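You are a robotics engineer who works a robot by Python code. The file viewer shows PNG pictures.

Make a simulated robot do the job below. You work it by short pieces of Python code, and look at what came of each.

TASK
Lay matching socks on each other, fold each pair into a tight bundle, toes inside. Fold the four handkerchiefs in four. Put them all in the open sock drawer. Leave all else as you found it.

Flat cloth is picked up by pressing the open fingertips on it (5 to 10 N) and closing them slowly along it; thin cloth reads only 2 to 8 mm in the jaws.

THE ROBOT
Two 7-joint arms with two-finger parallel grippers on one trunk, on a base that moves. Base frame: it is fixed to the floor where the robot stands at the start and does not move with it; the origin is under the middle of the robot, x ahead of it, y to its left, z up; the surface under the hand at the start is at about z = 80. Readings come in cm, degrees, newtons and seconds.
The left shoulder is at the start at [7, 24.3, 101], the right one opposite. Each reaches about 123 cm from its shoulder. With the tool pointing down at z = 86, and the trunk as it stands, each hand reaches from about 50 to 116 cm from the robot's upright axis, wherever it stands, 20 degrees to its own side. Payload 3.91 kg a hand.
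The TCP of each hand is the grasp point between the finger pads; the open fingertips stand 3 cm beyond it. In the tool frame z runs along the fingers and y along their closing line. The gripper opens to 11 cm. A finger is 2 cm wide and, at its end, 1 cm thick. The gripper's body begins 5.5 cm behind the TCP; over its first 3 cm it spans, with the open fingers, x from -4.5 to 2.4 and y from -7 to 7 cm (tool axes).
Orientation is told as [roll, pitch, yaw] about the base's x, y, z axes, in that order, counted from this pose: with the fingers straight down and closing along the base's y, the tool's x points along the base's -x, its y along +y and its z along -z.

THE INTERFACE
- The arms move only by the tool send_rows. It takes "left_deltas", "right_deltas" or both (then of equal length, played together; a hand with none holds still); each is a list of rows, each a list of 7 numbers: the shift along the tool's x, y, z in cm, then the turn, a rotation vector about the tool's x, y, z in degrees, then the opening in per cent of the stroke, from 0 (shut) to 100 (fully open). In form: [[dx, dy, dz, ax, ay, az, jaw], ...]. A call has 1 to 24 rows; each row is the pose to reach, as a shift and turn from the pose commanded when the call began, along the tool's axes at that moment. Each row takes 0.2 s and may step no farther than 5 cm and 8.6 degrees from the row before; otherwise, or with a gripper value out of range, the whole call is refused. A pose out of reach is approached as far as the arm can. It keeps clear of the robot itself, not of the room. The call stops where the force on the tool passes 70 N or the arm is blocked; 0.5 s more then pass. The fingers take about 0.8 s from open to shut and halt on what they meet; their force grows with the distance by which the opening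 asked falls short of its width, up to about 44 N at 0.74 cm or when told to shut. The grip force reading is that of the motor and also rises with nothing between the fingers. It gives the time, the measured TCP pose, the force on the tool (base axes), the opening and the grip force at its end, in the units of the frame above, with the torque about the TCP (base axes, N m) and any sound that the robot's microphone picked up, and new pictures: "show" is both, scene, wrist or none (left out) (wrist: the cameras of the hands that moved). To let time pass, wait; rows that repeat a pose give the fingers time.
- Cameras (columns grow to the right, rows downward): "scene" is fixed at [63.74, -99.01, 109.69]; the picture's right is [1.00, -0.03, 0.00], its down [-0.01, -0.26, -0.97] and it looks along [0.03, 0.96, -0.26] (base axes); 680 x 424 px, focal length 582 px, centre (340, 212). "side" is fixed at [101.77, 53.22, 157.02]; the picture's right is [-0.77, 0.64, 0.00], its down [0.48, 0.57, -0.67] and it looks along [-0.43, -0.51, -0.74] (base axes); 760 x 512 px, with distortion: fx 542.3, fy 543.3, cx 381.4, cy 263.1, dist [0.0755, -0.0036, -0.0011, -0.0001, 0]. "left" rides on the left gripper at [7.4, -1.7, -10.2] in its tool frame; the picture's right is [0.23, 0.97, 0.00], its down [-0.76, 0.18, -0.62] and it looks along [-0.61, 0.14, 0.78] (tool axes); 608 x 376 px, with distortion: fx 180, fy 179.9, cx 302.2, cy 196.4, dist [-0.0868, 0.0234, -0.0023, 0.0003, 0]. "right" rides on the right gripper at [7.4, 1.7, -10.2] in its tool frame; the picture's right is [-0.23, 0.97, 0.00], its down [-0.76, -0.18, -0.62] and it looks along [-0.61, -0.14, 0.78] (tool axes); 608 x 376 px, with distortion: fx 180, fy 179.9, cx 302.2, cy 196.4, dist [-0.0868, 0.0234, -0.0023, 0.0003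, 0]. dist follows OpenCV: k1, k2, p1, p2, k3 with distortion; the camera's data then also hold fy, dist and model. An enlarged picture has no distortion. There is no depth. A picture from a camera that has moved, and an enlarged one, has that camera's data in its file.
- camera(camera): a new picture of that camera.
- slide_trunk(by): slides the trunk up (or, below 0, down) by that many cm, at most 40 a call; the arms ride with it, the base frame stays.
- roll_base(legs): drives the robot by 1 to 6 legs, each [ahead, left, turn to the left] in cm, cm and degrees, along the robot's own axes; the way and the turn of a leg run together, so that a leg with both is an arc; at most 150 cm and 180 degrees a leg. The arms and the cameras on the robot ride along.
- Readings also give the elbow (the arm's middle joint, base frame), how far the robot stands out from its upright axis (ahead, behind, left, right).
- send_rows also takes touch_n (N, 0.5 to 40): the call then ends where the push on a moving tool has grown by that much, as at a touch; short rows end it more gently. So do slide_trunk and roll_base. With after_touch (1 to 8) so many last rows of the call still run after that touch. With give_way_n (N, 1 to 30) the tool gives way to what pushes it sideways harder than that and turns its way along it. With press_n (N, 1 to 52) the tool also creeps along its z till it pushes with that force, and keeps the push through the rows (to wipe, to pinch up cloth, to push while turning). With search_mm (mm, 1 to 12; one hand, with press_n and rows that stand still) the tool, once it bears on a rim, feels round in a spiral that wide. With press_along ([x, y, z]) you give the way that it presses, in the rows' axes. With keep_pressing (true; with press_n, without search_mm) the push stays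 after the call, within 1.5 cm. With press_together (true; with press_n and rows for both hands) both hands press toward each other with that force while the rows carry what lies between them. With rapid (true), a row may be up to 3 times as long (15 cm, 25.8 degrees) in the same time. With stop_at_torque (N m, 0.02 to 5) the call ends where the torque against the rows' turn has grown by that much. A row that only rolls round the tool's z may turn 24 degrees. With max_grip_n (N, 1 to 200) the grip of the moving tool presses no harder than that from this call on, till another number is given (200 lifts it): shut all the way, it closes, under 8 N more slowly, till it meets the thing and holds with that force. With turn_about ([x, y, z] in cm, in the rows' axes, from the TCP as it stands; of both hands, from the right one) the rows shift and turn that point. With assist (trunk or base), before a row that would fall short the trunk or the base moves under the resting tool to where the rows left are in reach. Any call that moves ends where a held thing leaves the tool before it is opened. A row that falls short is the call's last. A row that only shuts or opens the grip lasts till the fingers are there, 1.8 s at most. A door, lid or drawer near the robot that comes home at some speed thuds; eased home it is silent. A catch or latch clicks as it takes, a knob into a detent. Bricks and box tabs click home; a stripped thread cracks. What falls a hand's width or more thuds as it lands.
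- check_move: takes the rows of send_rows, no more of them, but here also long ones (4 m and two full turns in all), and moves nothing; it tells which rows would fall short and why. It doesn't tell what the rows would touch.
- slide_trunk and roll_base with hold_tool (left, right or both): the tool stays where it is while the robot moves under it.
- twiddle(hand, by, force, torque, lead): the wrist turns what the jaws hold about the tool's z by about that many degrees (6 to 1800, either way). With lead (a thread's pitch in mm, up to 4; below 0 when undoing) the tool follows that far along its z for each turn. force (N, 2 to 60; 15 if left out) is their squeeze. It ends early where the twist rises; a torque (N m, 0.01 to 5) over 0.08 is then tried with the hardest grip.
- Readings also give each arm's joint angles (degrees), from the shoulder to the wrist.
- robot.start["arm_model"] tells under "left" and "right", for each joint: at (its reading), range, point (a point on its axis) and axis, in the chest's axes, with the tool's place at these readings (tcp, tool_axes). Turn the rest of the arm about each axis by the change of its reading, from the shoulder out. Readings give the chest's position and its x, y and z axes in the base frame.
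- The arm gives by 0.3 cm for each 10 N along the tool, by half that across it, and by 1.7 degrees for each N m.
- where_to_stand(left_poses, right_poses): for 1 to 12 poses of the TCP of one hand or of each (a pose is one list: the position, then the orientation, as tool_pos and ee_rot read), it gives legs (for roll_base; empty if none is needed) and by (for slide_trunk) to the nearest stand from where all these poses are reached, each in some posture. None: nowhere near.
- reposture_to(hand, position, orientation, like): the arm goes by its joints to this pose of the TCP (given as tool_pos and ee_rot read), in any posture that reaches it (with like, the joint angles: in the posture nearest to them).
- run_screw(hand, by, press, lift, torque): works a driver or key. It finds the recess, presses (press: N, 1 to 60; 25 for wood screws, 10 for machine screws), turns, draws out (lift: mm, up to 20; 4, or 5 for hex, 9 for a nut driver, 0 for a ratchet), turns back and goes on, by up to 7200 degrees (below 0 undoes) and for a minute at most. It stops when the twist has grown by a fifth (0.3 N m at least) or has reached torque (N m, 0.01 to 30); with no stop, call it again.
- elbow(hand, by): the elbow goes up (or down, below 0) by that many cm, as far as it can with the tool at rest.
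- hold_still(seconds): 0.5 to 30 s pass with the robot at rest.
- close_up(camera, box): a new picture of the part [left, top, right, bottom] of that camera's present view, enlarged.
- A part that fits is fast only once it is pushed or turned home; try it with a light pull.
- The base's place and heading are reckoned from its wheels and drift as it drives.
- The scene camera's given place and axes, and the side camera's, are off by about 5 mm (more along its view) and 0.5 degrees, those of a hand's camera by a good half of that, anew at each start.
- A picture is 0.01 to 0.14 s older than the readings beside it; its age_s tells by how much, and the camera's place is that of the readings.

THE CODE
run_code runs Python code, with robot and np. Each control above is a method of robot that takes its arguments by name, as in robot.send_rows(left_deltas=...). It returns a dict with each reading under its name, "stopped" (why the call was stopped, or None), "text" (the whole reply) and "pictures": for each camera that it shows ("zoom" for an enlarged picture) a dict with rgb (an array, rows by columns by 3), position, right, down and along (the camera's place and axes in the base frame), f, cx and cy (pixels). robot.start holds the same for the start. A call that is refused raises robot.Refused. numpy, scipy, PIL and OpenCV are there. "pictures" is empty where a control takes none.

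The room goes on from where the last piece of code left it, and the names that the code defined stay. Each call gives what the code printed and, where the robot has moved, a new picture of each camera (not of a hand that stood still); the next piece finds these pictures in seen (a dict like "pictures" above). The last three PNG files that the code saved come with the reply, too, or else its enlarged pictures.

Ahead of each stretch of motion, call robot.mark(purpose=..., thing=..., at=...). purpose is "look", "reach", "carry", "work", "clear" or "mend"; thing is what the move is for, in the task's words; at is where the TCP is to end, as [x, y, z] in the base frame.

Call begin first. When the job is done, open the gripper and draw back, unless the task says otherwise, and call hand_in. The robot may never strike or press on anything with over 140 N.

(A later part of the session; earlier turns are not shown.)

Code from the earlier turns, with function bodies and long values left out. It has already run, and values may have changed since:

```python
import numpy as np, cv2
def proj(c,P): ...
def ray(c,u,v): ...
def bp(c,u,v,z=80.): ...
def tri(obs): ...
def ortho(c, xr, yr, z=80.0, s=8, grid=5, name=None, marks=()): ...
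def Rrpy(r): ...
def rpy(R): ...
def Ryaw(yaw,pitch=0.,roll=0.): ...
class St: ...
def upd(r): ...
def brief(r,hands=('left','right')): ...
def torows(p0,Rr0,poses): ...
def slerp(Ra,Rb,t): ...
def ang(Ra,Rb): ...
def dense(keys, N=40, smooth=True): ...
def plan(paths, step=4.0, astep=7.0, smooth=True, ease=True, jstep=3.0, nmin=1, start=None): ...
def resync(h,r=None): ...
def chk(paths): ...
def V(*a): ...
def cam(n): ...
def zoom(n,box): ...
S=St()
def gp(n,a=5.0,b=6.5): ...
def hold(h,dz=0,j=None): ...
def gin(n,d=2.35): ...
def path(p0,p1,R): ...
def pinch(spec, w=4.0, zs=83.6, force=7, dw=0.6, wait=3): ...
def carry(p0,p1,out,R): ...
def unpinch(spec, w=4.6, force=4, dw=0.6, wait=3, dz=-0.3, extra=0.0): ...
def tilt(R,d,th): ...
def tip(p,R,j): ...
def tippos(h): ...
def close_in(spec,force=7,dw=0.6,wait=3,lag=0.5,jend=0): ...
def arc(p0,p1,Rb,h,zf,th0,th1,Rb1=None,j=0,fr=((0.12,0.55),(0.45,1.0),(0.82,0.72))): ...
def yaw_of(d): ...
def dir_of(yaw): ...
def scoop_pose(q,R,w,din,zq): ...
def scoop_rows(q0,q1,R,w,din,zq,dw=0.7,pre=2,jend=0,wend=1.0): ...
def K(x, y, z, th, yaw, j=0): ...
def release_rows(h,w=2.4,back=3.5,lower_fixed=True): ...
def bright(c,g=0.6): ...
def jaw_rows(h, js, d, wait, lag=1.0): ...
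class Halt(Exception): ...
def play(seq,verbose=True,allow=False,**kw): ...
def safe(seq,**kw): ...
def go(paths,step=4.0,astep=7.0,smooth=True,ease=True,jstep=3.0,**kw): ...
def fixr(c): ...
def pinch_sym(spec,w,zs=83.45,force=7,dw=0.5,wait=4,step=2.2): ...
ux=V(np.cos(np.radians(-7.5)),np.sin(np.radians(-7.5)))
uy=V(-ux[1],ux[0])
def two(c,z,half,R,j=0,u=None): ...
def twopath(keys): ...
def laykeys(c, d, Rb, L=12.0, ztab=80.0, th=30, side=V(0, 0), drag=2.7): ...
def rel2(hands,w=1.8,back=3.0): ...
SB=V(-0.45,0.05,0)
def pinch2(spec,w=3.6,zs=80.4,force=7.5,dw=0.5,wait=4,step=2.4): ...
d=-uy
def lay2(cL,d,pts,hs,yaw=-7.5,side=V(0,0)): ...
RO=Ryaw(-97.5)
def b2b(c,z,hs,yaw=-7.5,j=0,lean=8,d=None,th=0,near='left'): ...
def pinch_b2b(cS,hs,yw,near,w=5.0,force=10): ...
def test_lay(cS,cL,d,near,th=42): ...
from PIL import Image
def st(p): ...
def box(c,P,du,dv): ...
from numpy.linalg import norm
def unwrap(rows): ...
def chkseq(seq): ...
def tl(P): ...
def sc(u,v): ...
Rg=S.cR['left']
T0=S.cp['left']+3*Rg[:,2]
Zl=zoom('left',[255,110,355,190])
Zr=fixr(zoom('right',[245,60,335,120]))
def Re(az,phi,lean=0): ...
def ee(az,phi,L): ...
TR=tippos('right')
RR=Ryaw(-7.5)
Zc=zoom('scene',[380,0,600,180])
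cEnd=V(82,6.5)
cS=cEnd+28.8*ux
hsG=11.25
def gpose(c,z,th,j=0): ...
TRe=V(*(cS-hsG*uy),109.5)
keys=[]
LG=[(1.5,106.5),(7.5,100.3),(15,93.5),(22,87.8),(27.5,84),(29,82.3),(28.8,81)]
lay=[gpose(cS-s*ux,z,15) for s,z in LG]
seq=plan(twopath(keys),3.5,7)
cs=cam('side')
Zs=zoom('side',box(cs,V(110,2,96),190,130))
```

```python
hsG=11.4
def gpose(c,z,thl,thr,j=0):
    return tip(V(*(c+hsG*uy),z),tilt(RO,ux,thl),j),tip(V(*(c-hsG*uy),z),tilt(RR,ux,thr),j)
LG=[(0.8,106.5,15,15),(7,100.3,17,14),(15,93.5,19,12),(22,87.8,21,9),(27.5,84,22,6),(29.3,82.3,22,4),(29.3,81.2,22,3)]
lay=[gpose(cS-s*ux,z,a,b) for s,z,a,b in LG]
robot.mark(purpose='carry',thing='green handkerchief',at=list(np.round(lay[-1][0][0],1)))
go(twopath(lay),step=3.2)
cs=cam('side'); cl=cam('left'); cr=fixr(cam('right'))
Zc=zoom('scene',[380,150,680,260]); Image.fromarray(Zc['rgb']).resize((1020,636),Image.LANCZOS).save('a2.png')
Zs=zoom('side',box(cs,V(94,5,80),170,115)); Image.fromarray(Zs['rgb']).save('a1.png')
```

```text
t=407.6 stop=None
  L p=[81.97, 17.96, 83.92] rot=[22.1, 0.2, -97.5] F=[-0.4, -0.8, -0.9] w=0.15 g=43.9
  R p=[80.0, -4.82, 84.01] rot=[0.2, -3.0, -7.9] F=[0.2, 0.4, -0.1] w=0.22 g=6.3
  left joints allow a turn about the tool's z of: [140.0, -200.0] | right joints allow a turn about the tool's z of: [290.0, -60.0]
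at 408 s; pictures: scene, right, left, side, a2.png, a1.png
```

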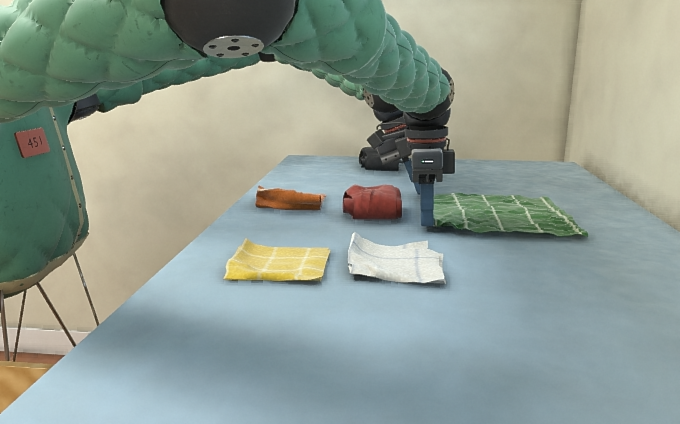

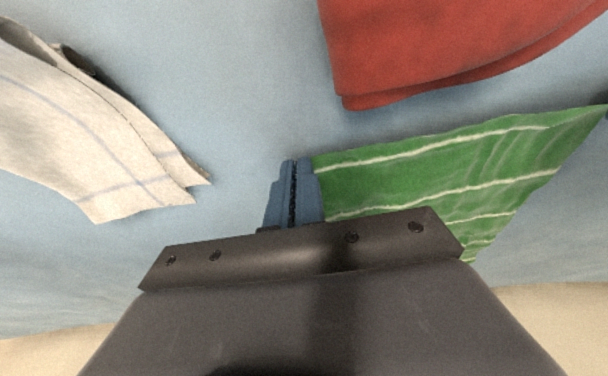

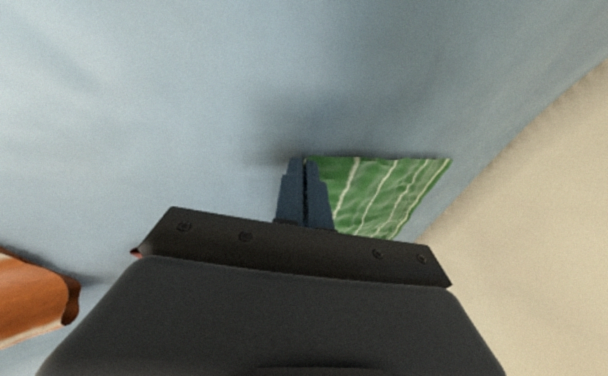

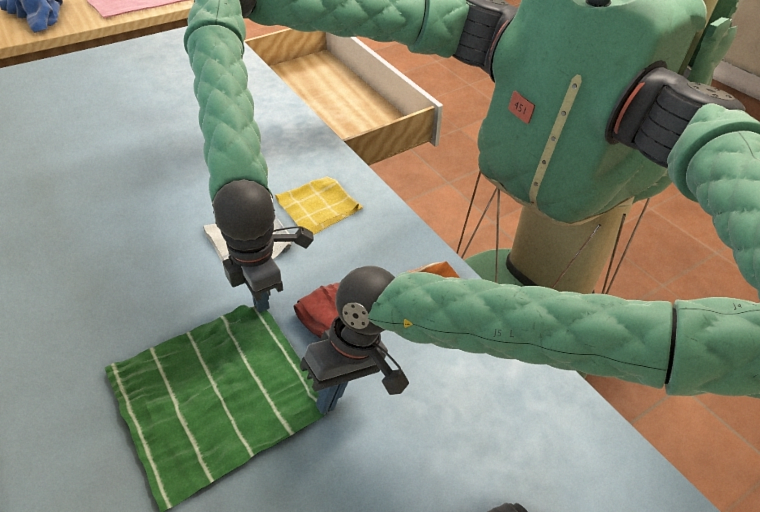

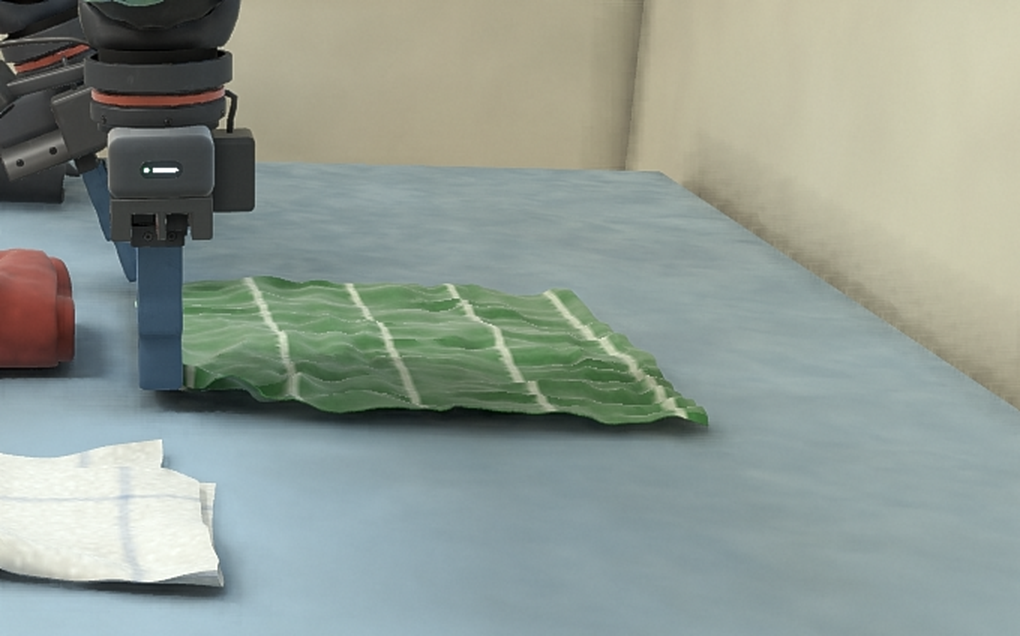

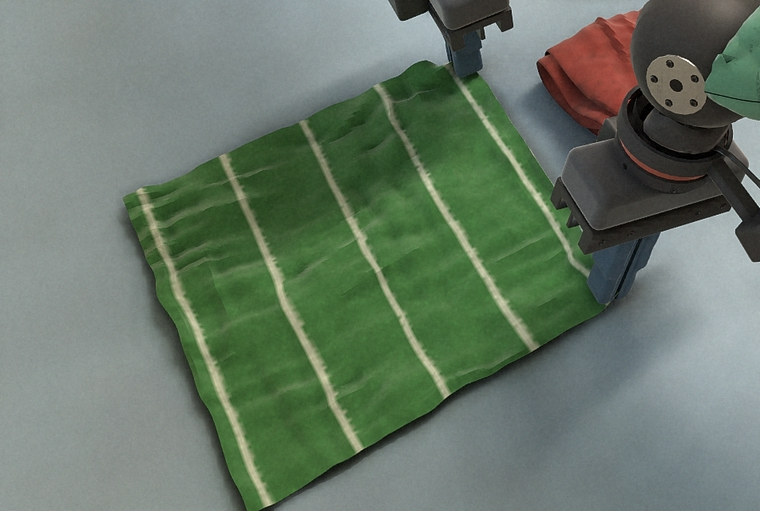

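```python
cs=cam('side'); cs['position']=np.asarray(cs['position'])+SB
ortho(cs,(74,114),(-16,24),z=80.3,s=20,grid=2,name='a1.png');
ortho(cl,(74,114),(-16,24),z=80.3,s=20,grid=2,name='a2.png');
```

```text
at 408 s; pictures: a1.png, a2.png
```

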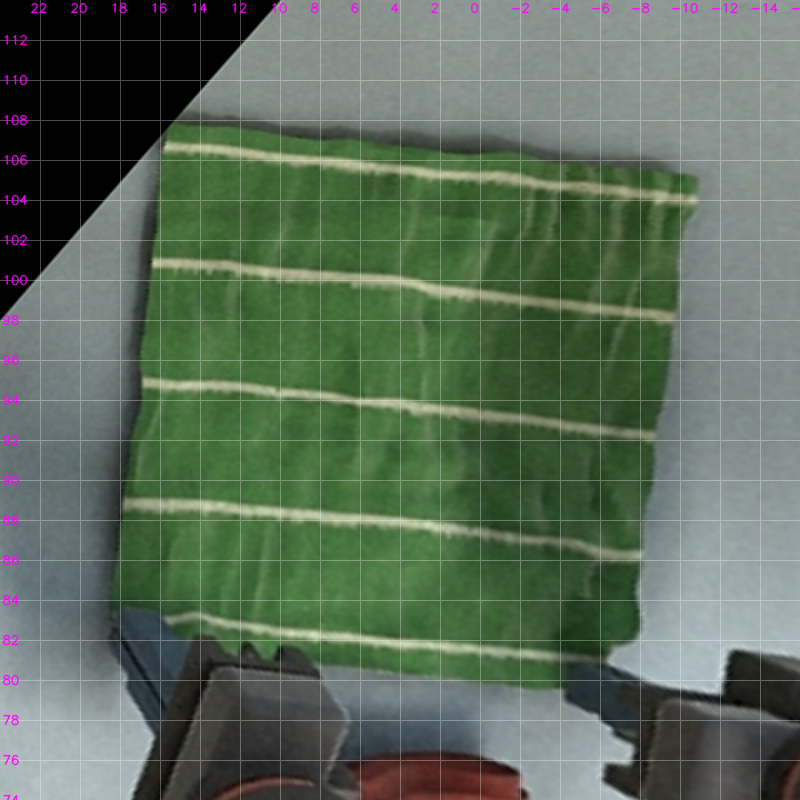

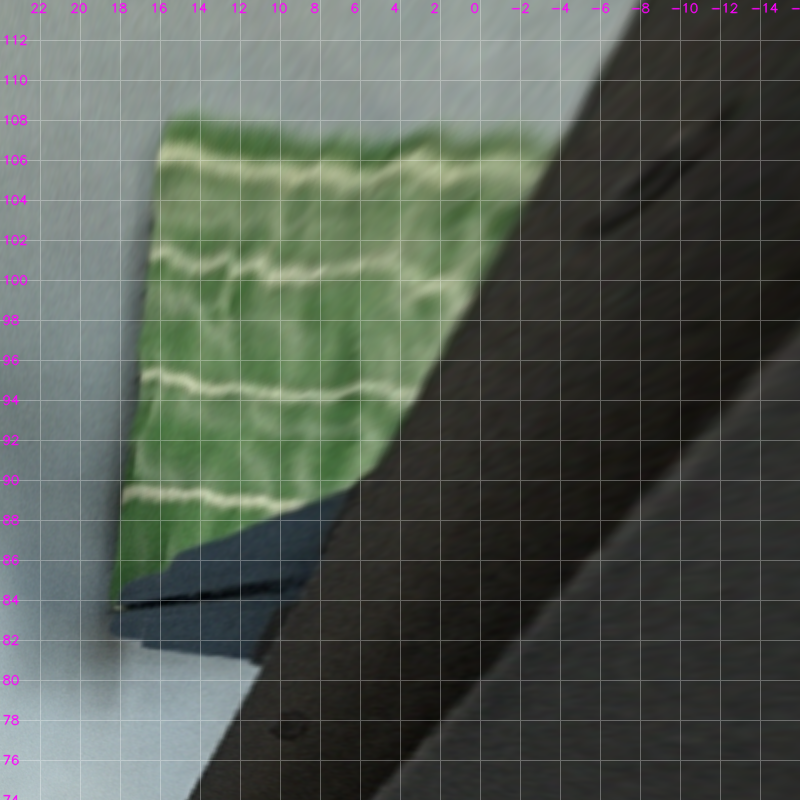

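```python
robot.mark(purpose='clear',thing='green handkerchief',at=[80,-6.5,88])
o,kb=rel2(['left'],w=1.8,back=3.0)
Rr=S.cR['right']; tr=S.cp['right']+3*Rr[:,2]
o['right']=[tip(tr-0.7*Rr[:,1]-V(0,0,0.3),Rr,1.8),tip(tr-1.6*Rr[:,1]-V(0,0,0.3),Rr,3.4)]
play(o,verbose=False)
yw1=-96; R1=Ryaw(yw1); u1=dir_of(yw1); v1=V(-u1[1],u1[0]); print(u1,v1)
pL=V(94.75,13.6); pR=V(92.6,-5.4)
robot.mark(purpose='reach',thing='green handkerchief',at=[*pL,83.2])
go({'left':[kb['left'],tip(V(86,16.5,87),tilt(RO,ux,10),3),tip(V(*pL,84.5),R1,3.5)],
    'right':[tip(tr-1.6*Rr[:,1]+V(0,0,3.5),Rr,3.4),tip(V(85,-6,87),Ryaw(-50),3.5),tip(V(*pR,84.5),R1,3.5)]},step=4,astep=8.2)
cs=cam('side'); cs['position']=np.asarray(cs['position'])+SB; cl=cam('left'); cr=fixr(cam('right'))
ortho(cs,(74,114),(-16,24),z=80.3,s=20,grid=2,name='a1.png',marks=[pL,pR]);
ortho(cl,(74,114),(-16,24),z=80.3,s=20,grid=2,name='a2.png',marks=[pL,pR]);
ortho(cr,(74,114),(-16,24),z=80.3,s=20,grid=2,name='a3.png',marks=[pL,pR]);
```

```text
[ 0.9945219  -0.10452846] [0.10452846 0.9945219 ]
t=412.0 stop=None
  L p=[94.81, 13.52, 87.52] rot=[0.2, -0.2, -96.3] F=[-0.2, -0.5, 0.1] w=3.54 g=0.0
  R p=[92.8, -5.53, 87.33] rot=[-0.2, 0.0, -96.1] F=[0.0, 0.1, 0.2] w=3.41 g=0.1
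  left joints allow a turn about the tool's z of: [120.0, -230.0] | right joints allow a turn about the tool's z of: [220.0, -130.0]
at 412 s; pictures: scene, right, left, side, a1.png, a2.png, a3.png
```

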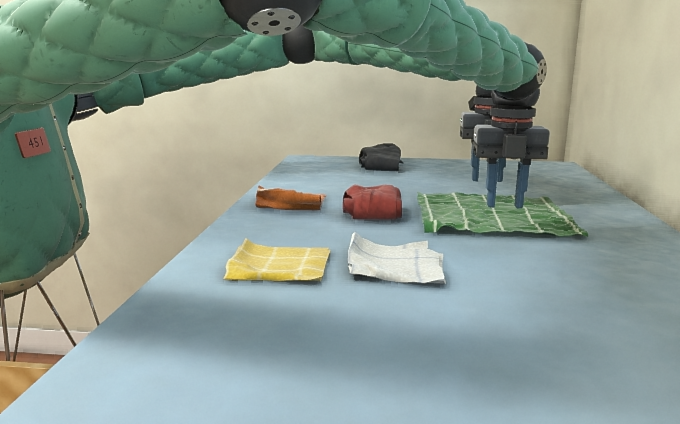

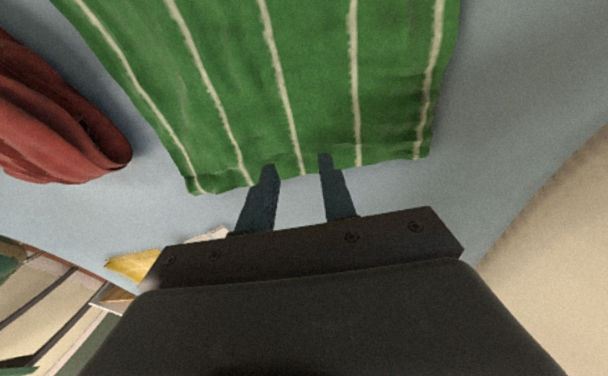

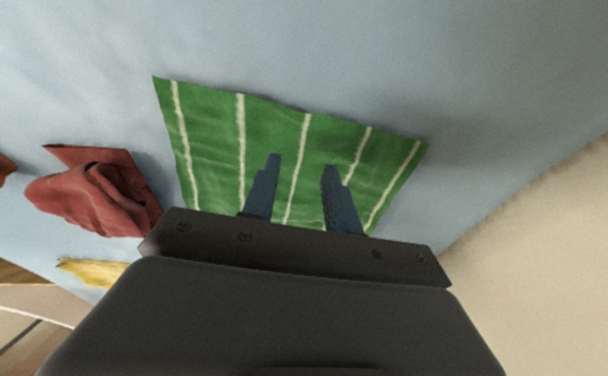

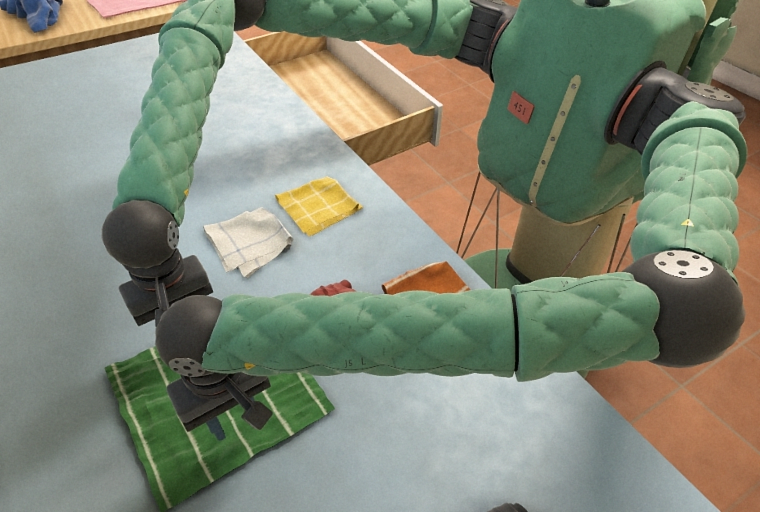

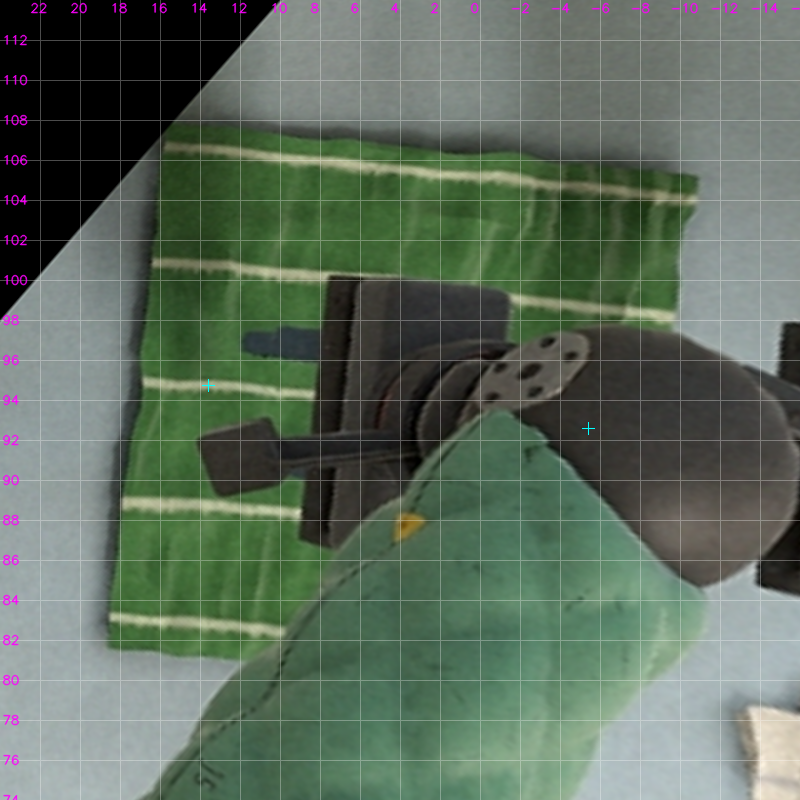

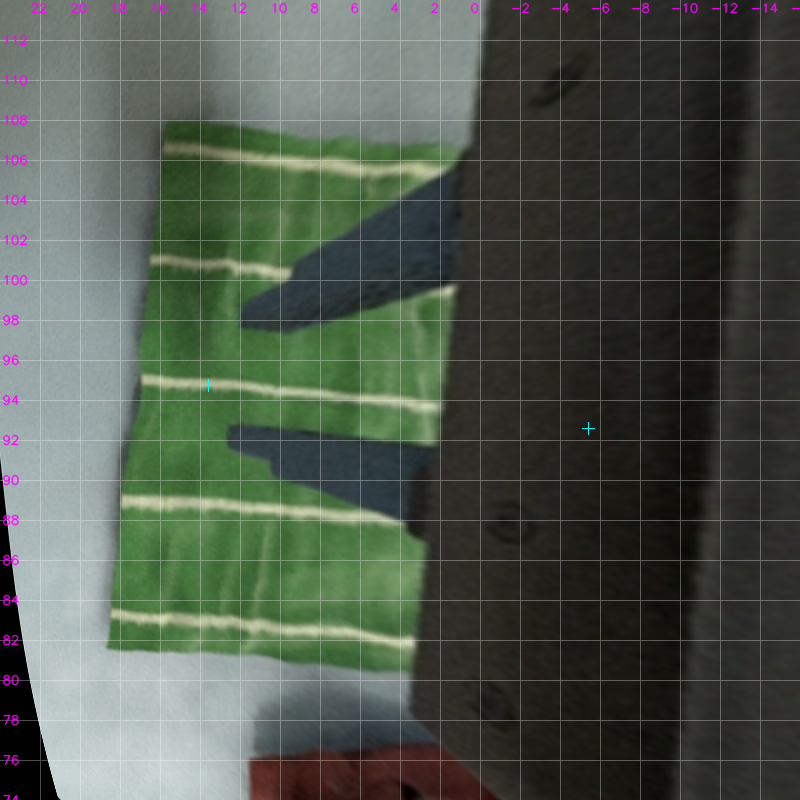

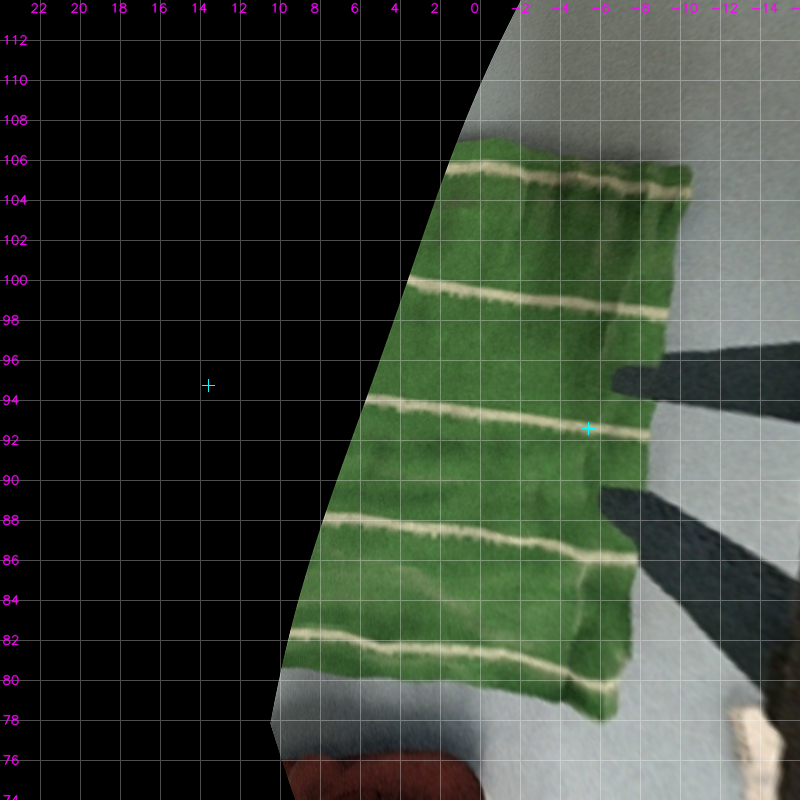

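```python
pL=V(94.55,13.6); pR=V(92.45,-5.3)
robot.mark(purpose='reach',thing='green handkerchief',at=[*pL,83.2])
r=pinch2({'left':(pL,R1),'right':(pR,R1)},w=3.5,zs=80.3,force=7.5)
c0=(pL+pR)/2; half=norm(pL-pR)/2-0.12; u01=(pL-pR)/norm(pL-pR)
cs1=V(101.0,2.4)
keys=[two(c0,83,half+0.06,R1,u=u01),two(c0+V(0.3,0),90,half,R1,u=u01),two(c0+V(3,-0.7),94.2,half,RO),two(cs1,94.3,half,RO)]
lay=[two(c,z,half,R) for c,z,R in laykeys(cs1,-ux,RO,L=12.2,th=34)]
print(chkseq(plan(twopath(keys+lay),4,8)))
robot.mark(purpose='work',thing='green handkerchief',at=list(np.round(keys[-1][0][0],1)))
go(twopath(keys),step=3)
Zc=zoom('scene',[470,100,680,240]); Image.fromarray(Zc['rgb']).resize((1020,636),Image.LANCZOS).save('a2.png')
```

```text
t=416.4 stop=None
  L p=[94.64, 13.48, 83.11] rot=[0.1, -0.1, -96.3] F=[-1.4, -0.2, 8.5] w=0.18 g=44.3
  R p=[92.62, -5.42, 83.11] rot=[0.0, 0.2, -96.1] F=[-1.1, 1.2, 7.6] w=0.18 g=44.6
  left joints allow a turn about the tool's z of: [120.0, -230.0] | right joints allow a turn about the tool's z of: [220.0, -130.0]
True
t=418.6 stop=None
  L p=[102.15, 11.71, 97.27] rot=[-0.1, 0.2, -97.0] F=[0.0, -0.3, 0.3] w=0.18 g=44.2
  R p=[99.75, -6.87, 97.26] rot=[0.0, -0.3, -97.4] F=[-0.3, 0.2, -0.3] w=0.18 g=44.2
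  left joints allow a turn about the tool's z of: [100.0, -240.0] | right joints allow a turn about the tool's z of: [230.0, -130.0]
at 419 s; pictures: scene, right, left, side, a2.png
```

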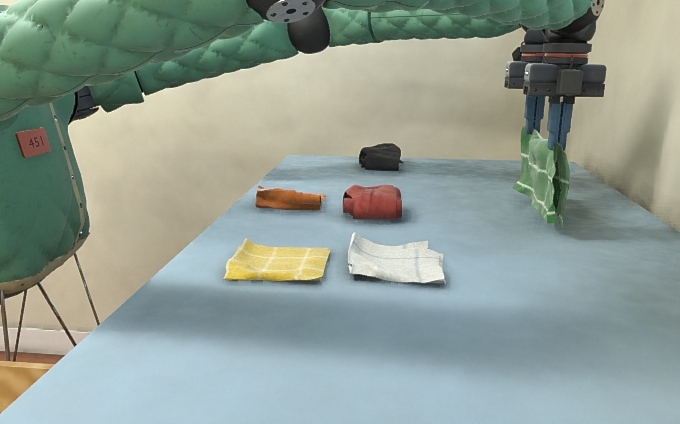

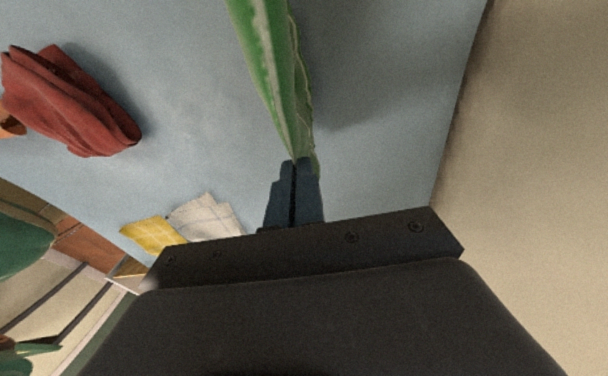

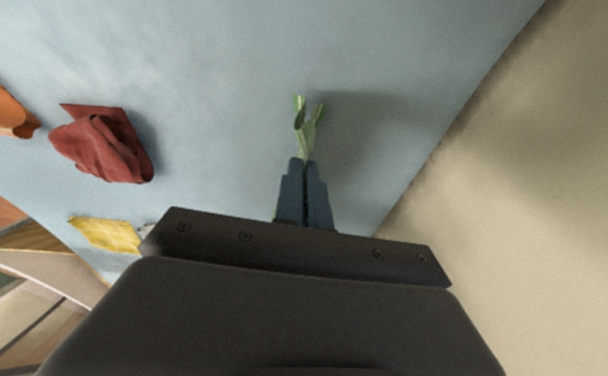

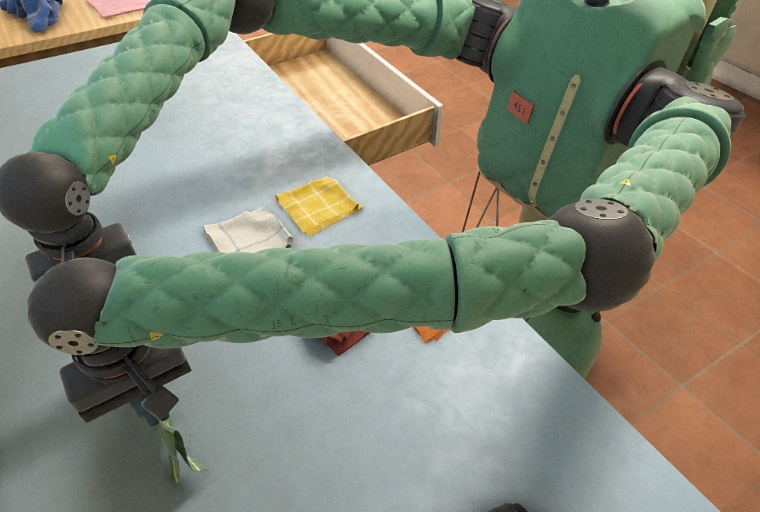

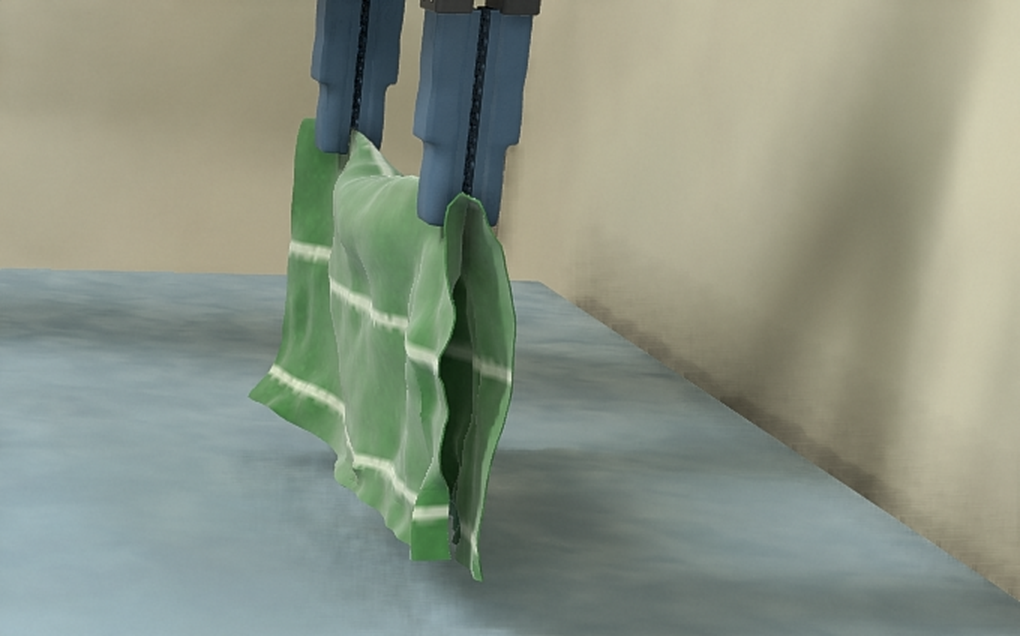

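```python
LP1=[(2.2,11.7,0),(6.2,9.7,5),(10.3,6.7,16),(14.4,3.3,28),(17.6,1.0,34)]
lay=[two(cs1-s*ux,80+z,half,tilt(RO,ux,th)) for s,z,th in LP1]
robot.mark(purpose='work',thing='green handkerchief',at=list(np.round(lay[-1][0][0],1)))
go(twopath(lay),step=2.6)
cs=cam('side'); cs['position']=np.asarray(cs['position'])+SB; cl=cam('left'); cr=fixr(cam('right'))
ortho(cs,(74,114),(-16,24),z=80.4,s=20,grid=2,name='a1.png');
Zs=zoom('side',box(cs,V(90,4,80),130,88)); Image.fromarray(Zs['rgb']).save('a2.png')
Zc=zoom('scene',[380,160,580,260]); Image.fromarray(Zc['rgb']).resize((1020,636),Image.LANCZOS).save('a3.png')
```

```text
t=422.2 stop=None
  L p=[83.08, 14.22, 83.31] rot=[33.7, 0.3, -97.2] F=[-1.1, -1.1, -1.3] w=0.18 g=43.5
  R p=[80.62, -4.36, 83.38] rot=[33.9, 0.0, -97.4] F=[0.4, 0.9, 0.7] w=0.18 g=43.8
  left joints allow a turn about the tool's z of: [160.0, -270.0] | right joints allow a turn about the tool's z of: [210.0, -190.0]
at 422 s; pictures: scene, right, left, side, a1.png, a2.png, a3.png
```

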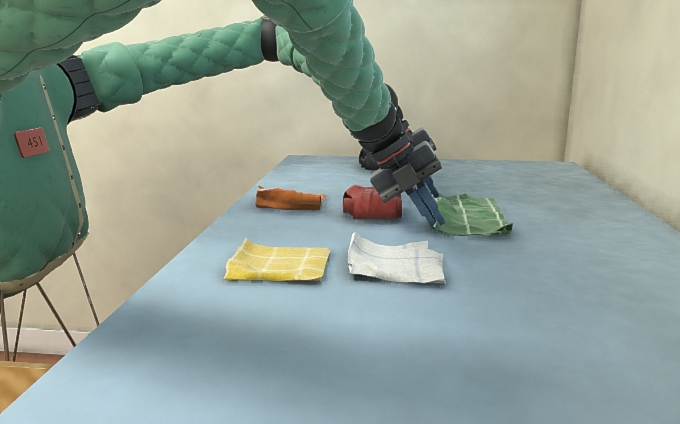

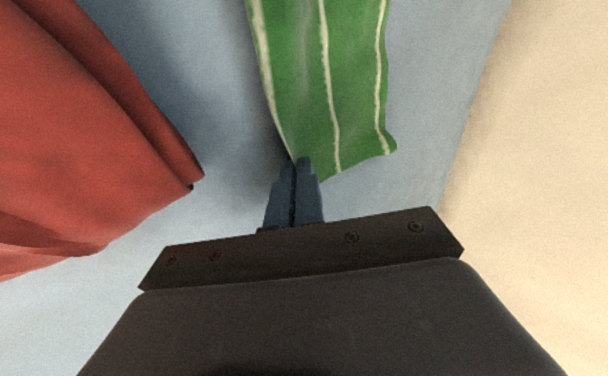

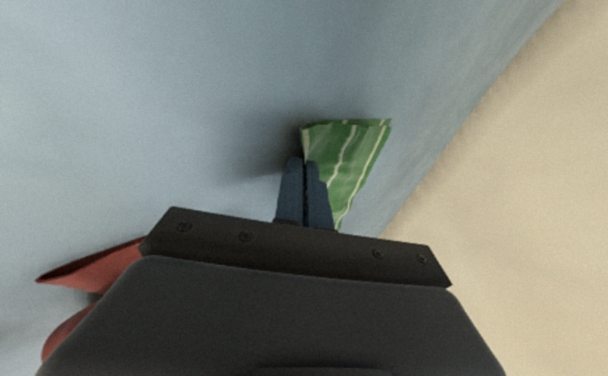

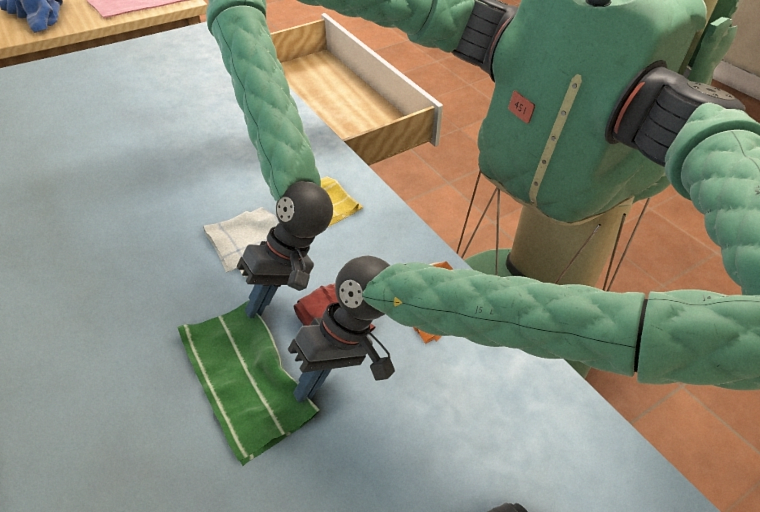

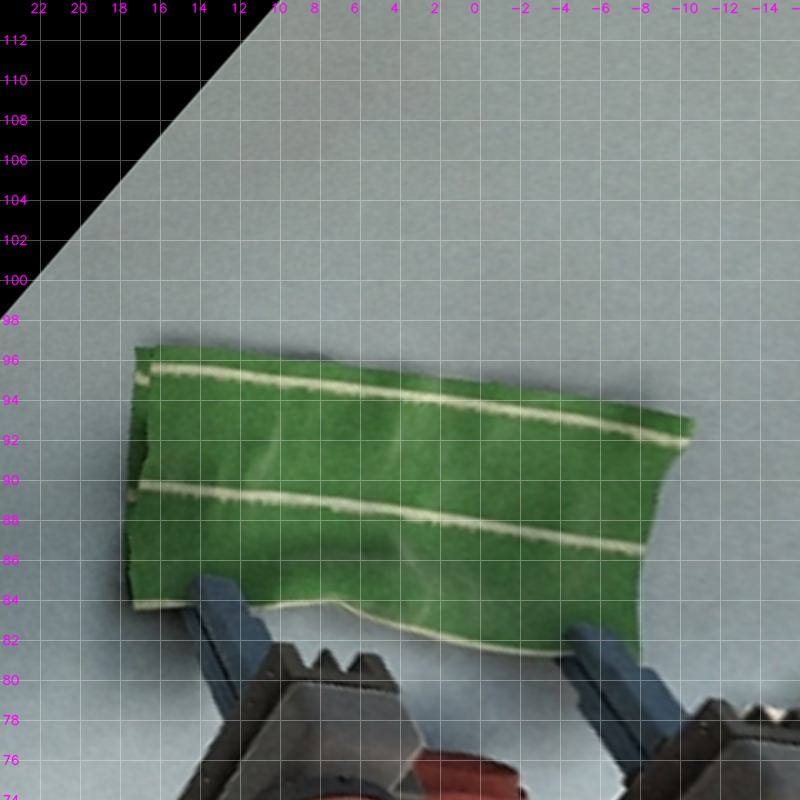

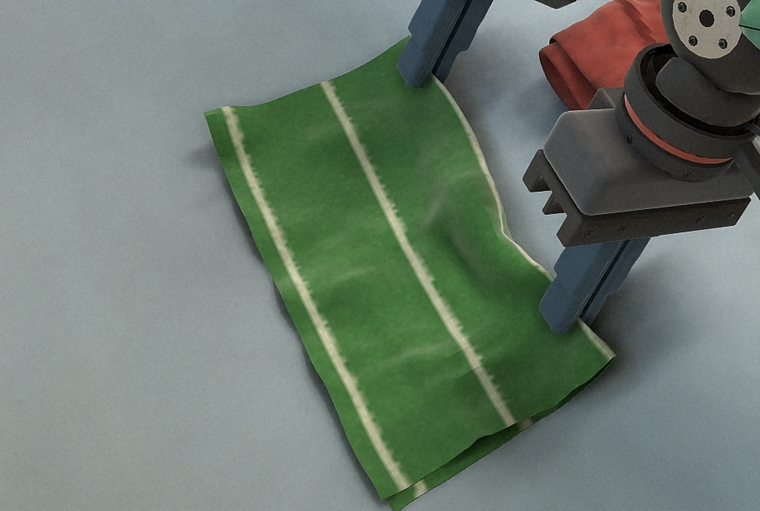

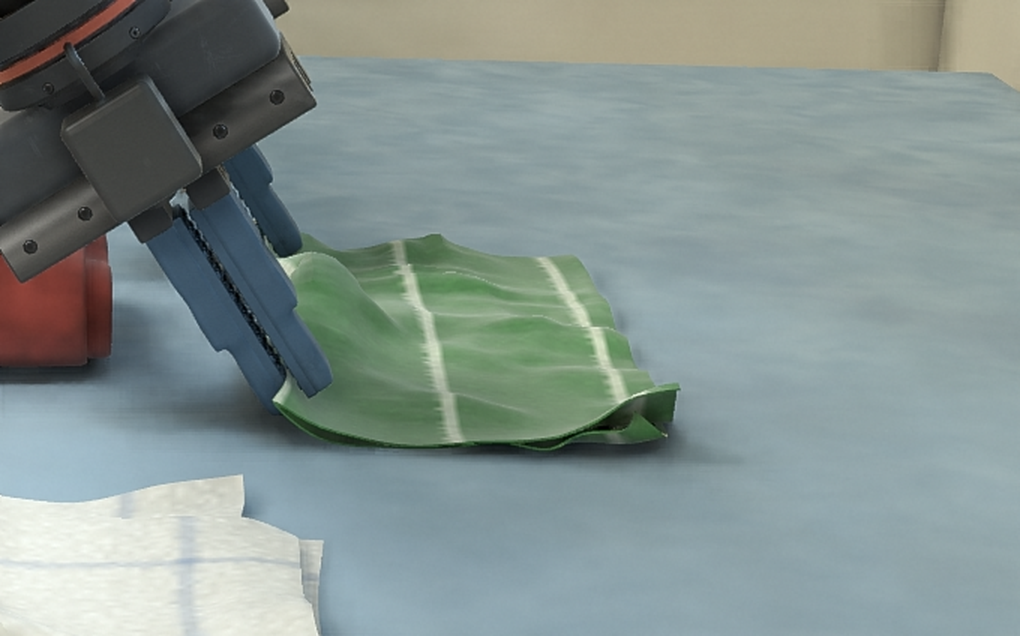

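```python
robot.mark(purpose='work',thing='green handkerchief',at=list(np.round(S.cp['left']+V(*(0.5*uy),0),1)))
rows={h:[(S.cp[h]+V(*(sg*k*uy),0),S.cR[h],0) for k in (0.15,0.3,0.42,0.52)] for h,sg in (('left',1),('right',-1))}
r=play(rows,touch_n=3,allow=True)
Zs=zoom('side',box(cs,V(90,4,80),130,88)); Image.fromarray(Zs['rgb']).save('a2.png')
Zc=zoom('scene',[380,160,580,260]); Image.fromarray(Zc['rgb']).resize((1020,636),Image.LANCZOS).save('a3.png')
```

```text
t=423.5 stop=None
  L p=[83.17, 14.75, 83.39] rot=[34.1, 0.2, -97.2] F=[-1.0, -0.8, -1.5] w=0.18 g=43.5
  R p=[80.56, -4.88, 83.37] rot=[33.8, -0.1, -97.3] F=[0.7, 1.2, 0.6] w=0.18 g=44.0
  left joints allow a turn about the tool's z of: [160.0, -270.0] | right joints allow a turn about the tool's z of: [210.0, -180.0]
at 424 s; pictures: scene, right, left, side, a2.png, a3.png
```

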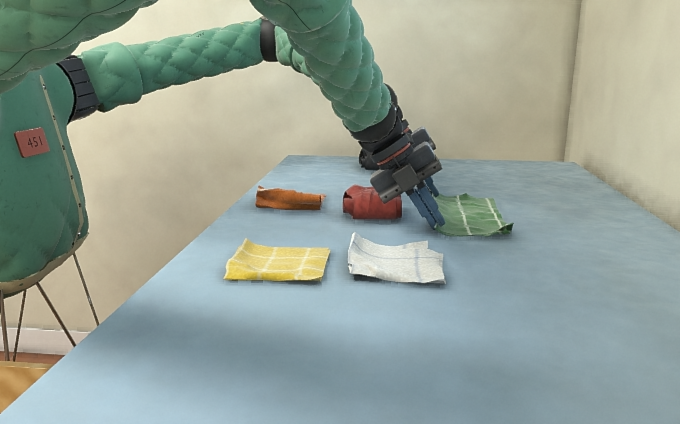

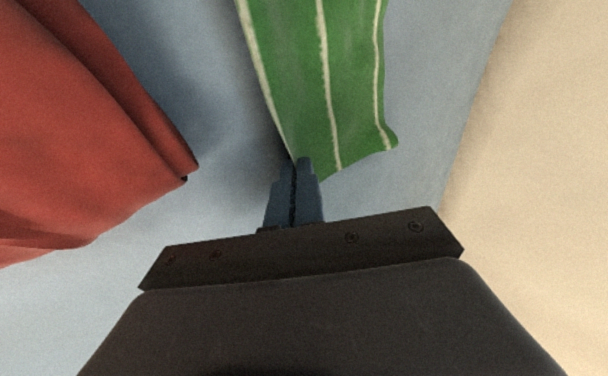

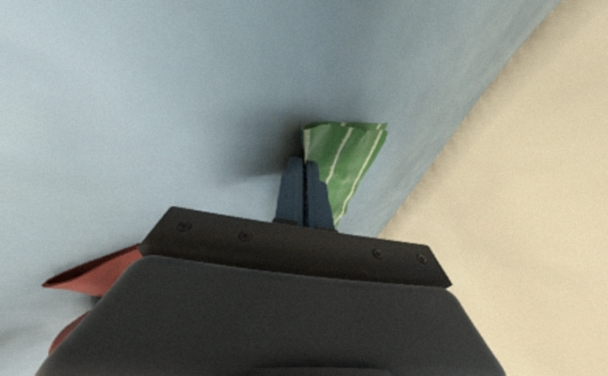

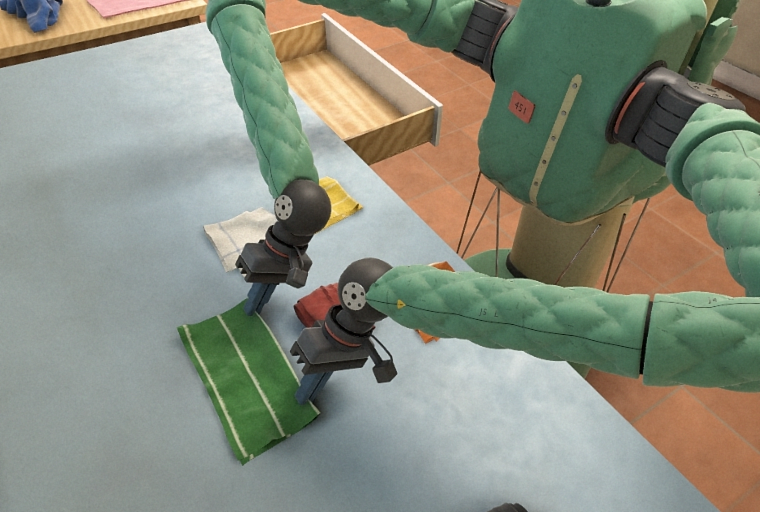

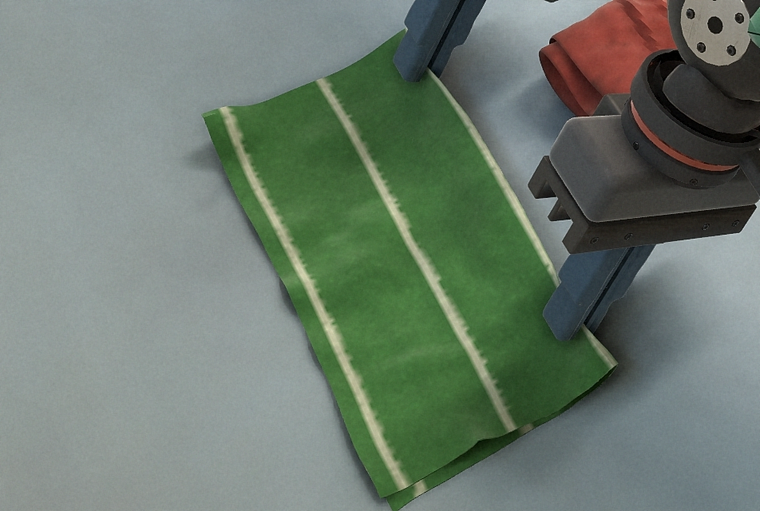

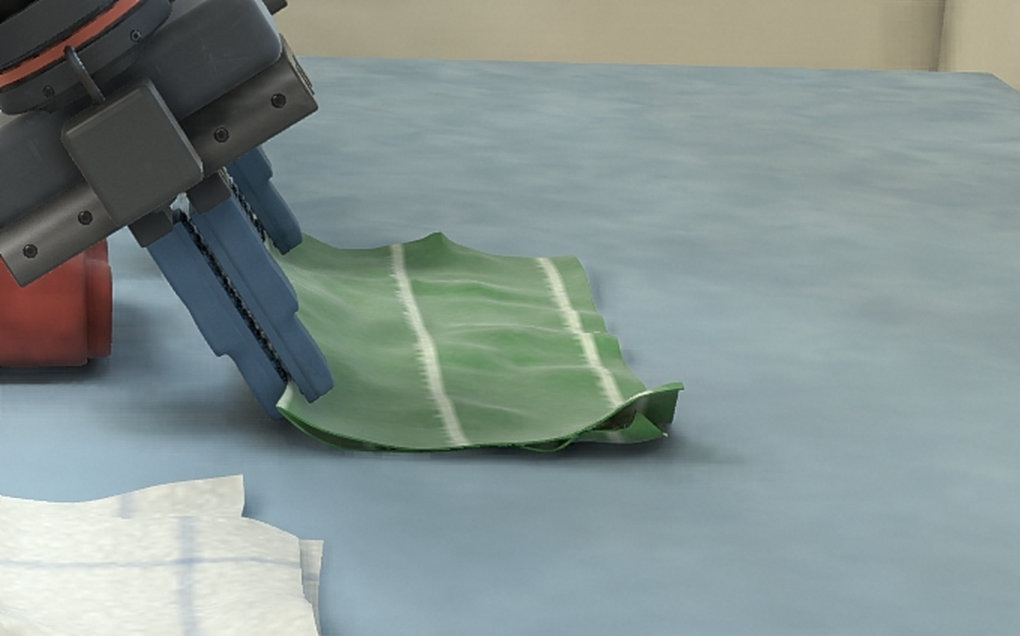

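```python
o,kb=rel2(['left','right'],w=1.8,back=3.0)
robot.mark(purpose='clear',thing='green handkerchief',at=list(np.round(kb['left'][0],1)))
cS=V(88.7,4.2); yw=-6.5; hs=4.6
a,b=b2b(cS,84.0,hs,yaw=yw,j=6,near='right')
Lk=[kb['left'],tip(V(88.5,15.5,87),tilt(Ryaw(-138),ux,12),3.5),tip(V(95,10,86),a[1],5.5),a]
Rk=[kb['right'],tip(V(81.5,-5.5,87),tilt(Ryaw(-55),ux,18),3.5),tip(V(82.5,-1,86),b[1],5.5),b]
LP=[(3,11.5,0),(7,9.6,5),(11,7.4,14),(15,5.2,26),(18.5,3.1,37),(21,1.6,44)]
for cst in (V(92,16),V(92,10),V(92,5)):
    ks=[b2b(cS,80.4,hs,yaw=yw,near='right'),b2b(cS,90,hs,yaw=yw,near='right'),b2b(cst,93.3,hs,near='right')]+[b2b(cst+s*d,80+z,hs,d=d,th=th,near='right') for s,z,th in LP]
    tp=twopath(ks); print(cst,chkseq(plan({'left':Lk+tp['left'],'right':Rk+tp['right']},4,8)))
play(o,verbose=False)
robot.mark(purpose='reach',thing='green handkerchief',at=list(np.round(a[0]-V(0,0,3.6),1)))
go({'left':Lk,'right':Rk},step=4,astep=8.2)
cl=cam('left'); cr=fixr(cam('right')); u2=V(np.cos(np.radians(yw)),np.sin(np.radians(yw)))
mk=[cS+hs*u2,cS-hs*u2]
ortho(cl,(74,104),(-16,24),z=80.4,s=22,grid=2,name='a2.png',marks=mk);
ortho(cr,(74,104),(-16,24),z=80.4,s=22,grid=2,name='a3.png',marks=mk);
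```

```text
CHECK: left hand would fall short: row 20 (row 20: the arm would meet the other arm; short by 5.7 cm and 7.0 degrees; another posture of the arm reaches the last pose; with assist the robot looks for a place from which the rows are in reach)
right hand would fall short: row 17, 18, 19, 20 (row 17: the arm would meet the other arm; short by 1.4 cm and 0.0 degrees; another posture of the arm reaches the last pose; with assist the robot looks for a place from which the rows are in reach)
[92. 16.] False
CHECK: left hand would fall short: row 19 (row 19: the arm would meet the other arm; short by 3.7 cm and 2.0 degrees; the last pose is in reach with the trunk moved by -10.0 cm; with assist the robot looks for a place from which the rows are in reach)
right hand would fall short: row 18, 19 (row 18: the arm would meet the other arm; short by 2.2 cm and 0.0 degrees; another posture of the arm reaches the last pose; with assist the robot looks for a place from which the rows are in reach)
[92. 10.] False
CHECK: left hand would fall short: row 24 (row 24: the arm would meet the other arm; short by 1.2 cm and 3.0 degrees; no clear posture reaches the last pose from here; it does with the base 10.0 cm ahead and 0.0 to the left and the trunk moved by -15.0; it does with the tool turned by [-23.0, -14.0, -13.0] degrees about the base axes; with assist the robot looks for a place from which the rows are in reach)
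[92.  5.] False
t=428.7 stop=None
  L p=[93.69, 3.66, 86.84] rot=[-0.2, -8.2, 173.5] F=[-0.1, -0.4, 0.2] w=5.87 g=0.0
  R p=[83.74, 4.76, 86.84] rot=[-0.2, -8.0, -6.4] F=[0.5, 0.4, 0.3] w=5.87 g=0.0
  left joints allow a turn about the tool's z of: [30.0, -320.0] | right joints allow a turn about the tool's z of: [290.0, -60.0]
at 429 s; pictures: scene, right, left, side, a2.png, a3.png
```

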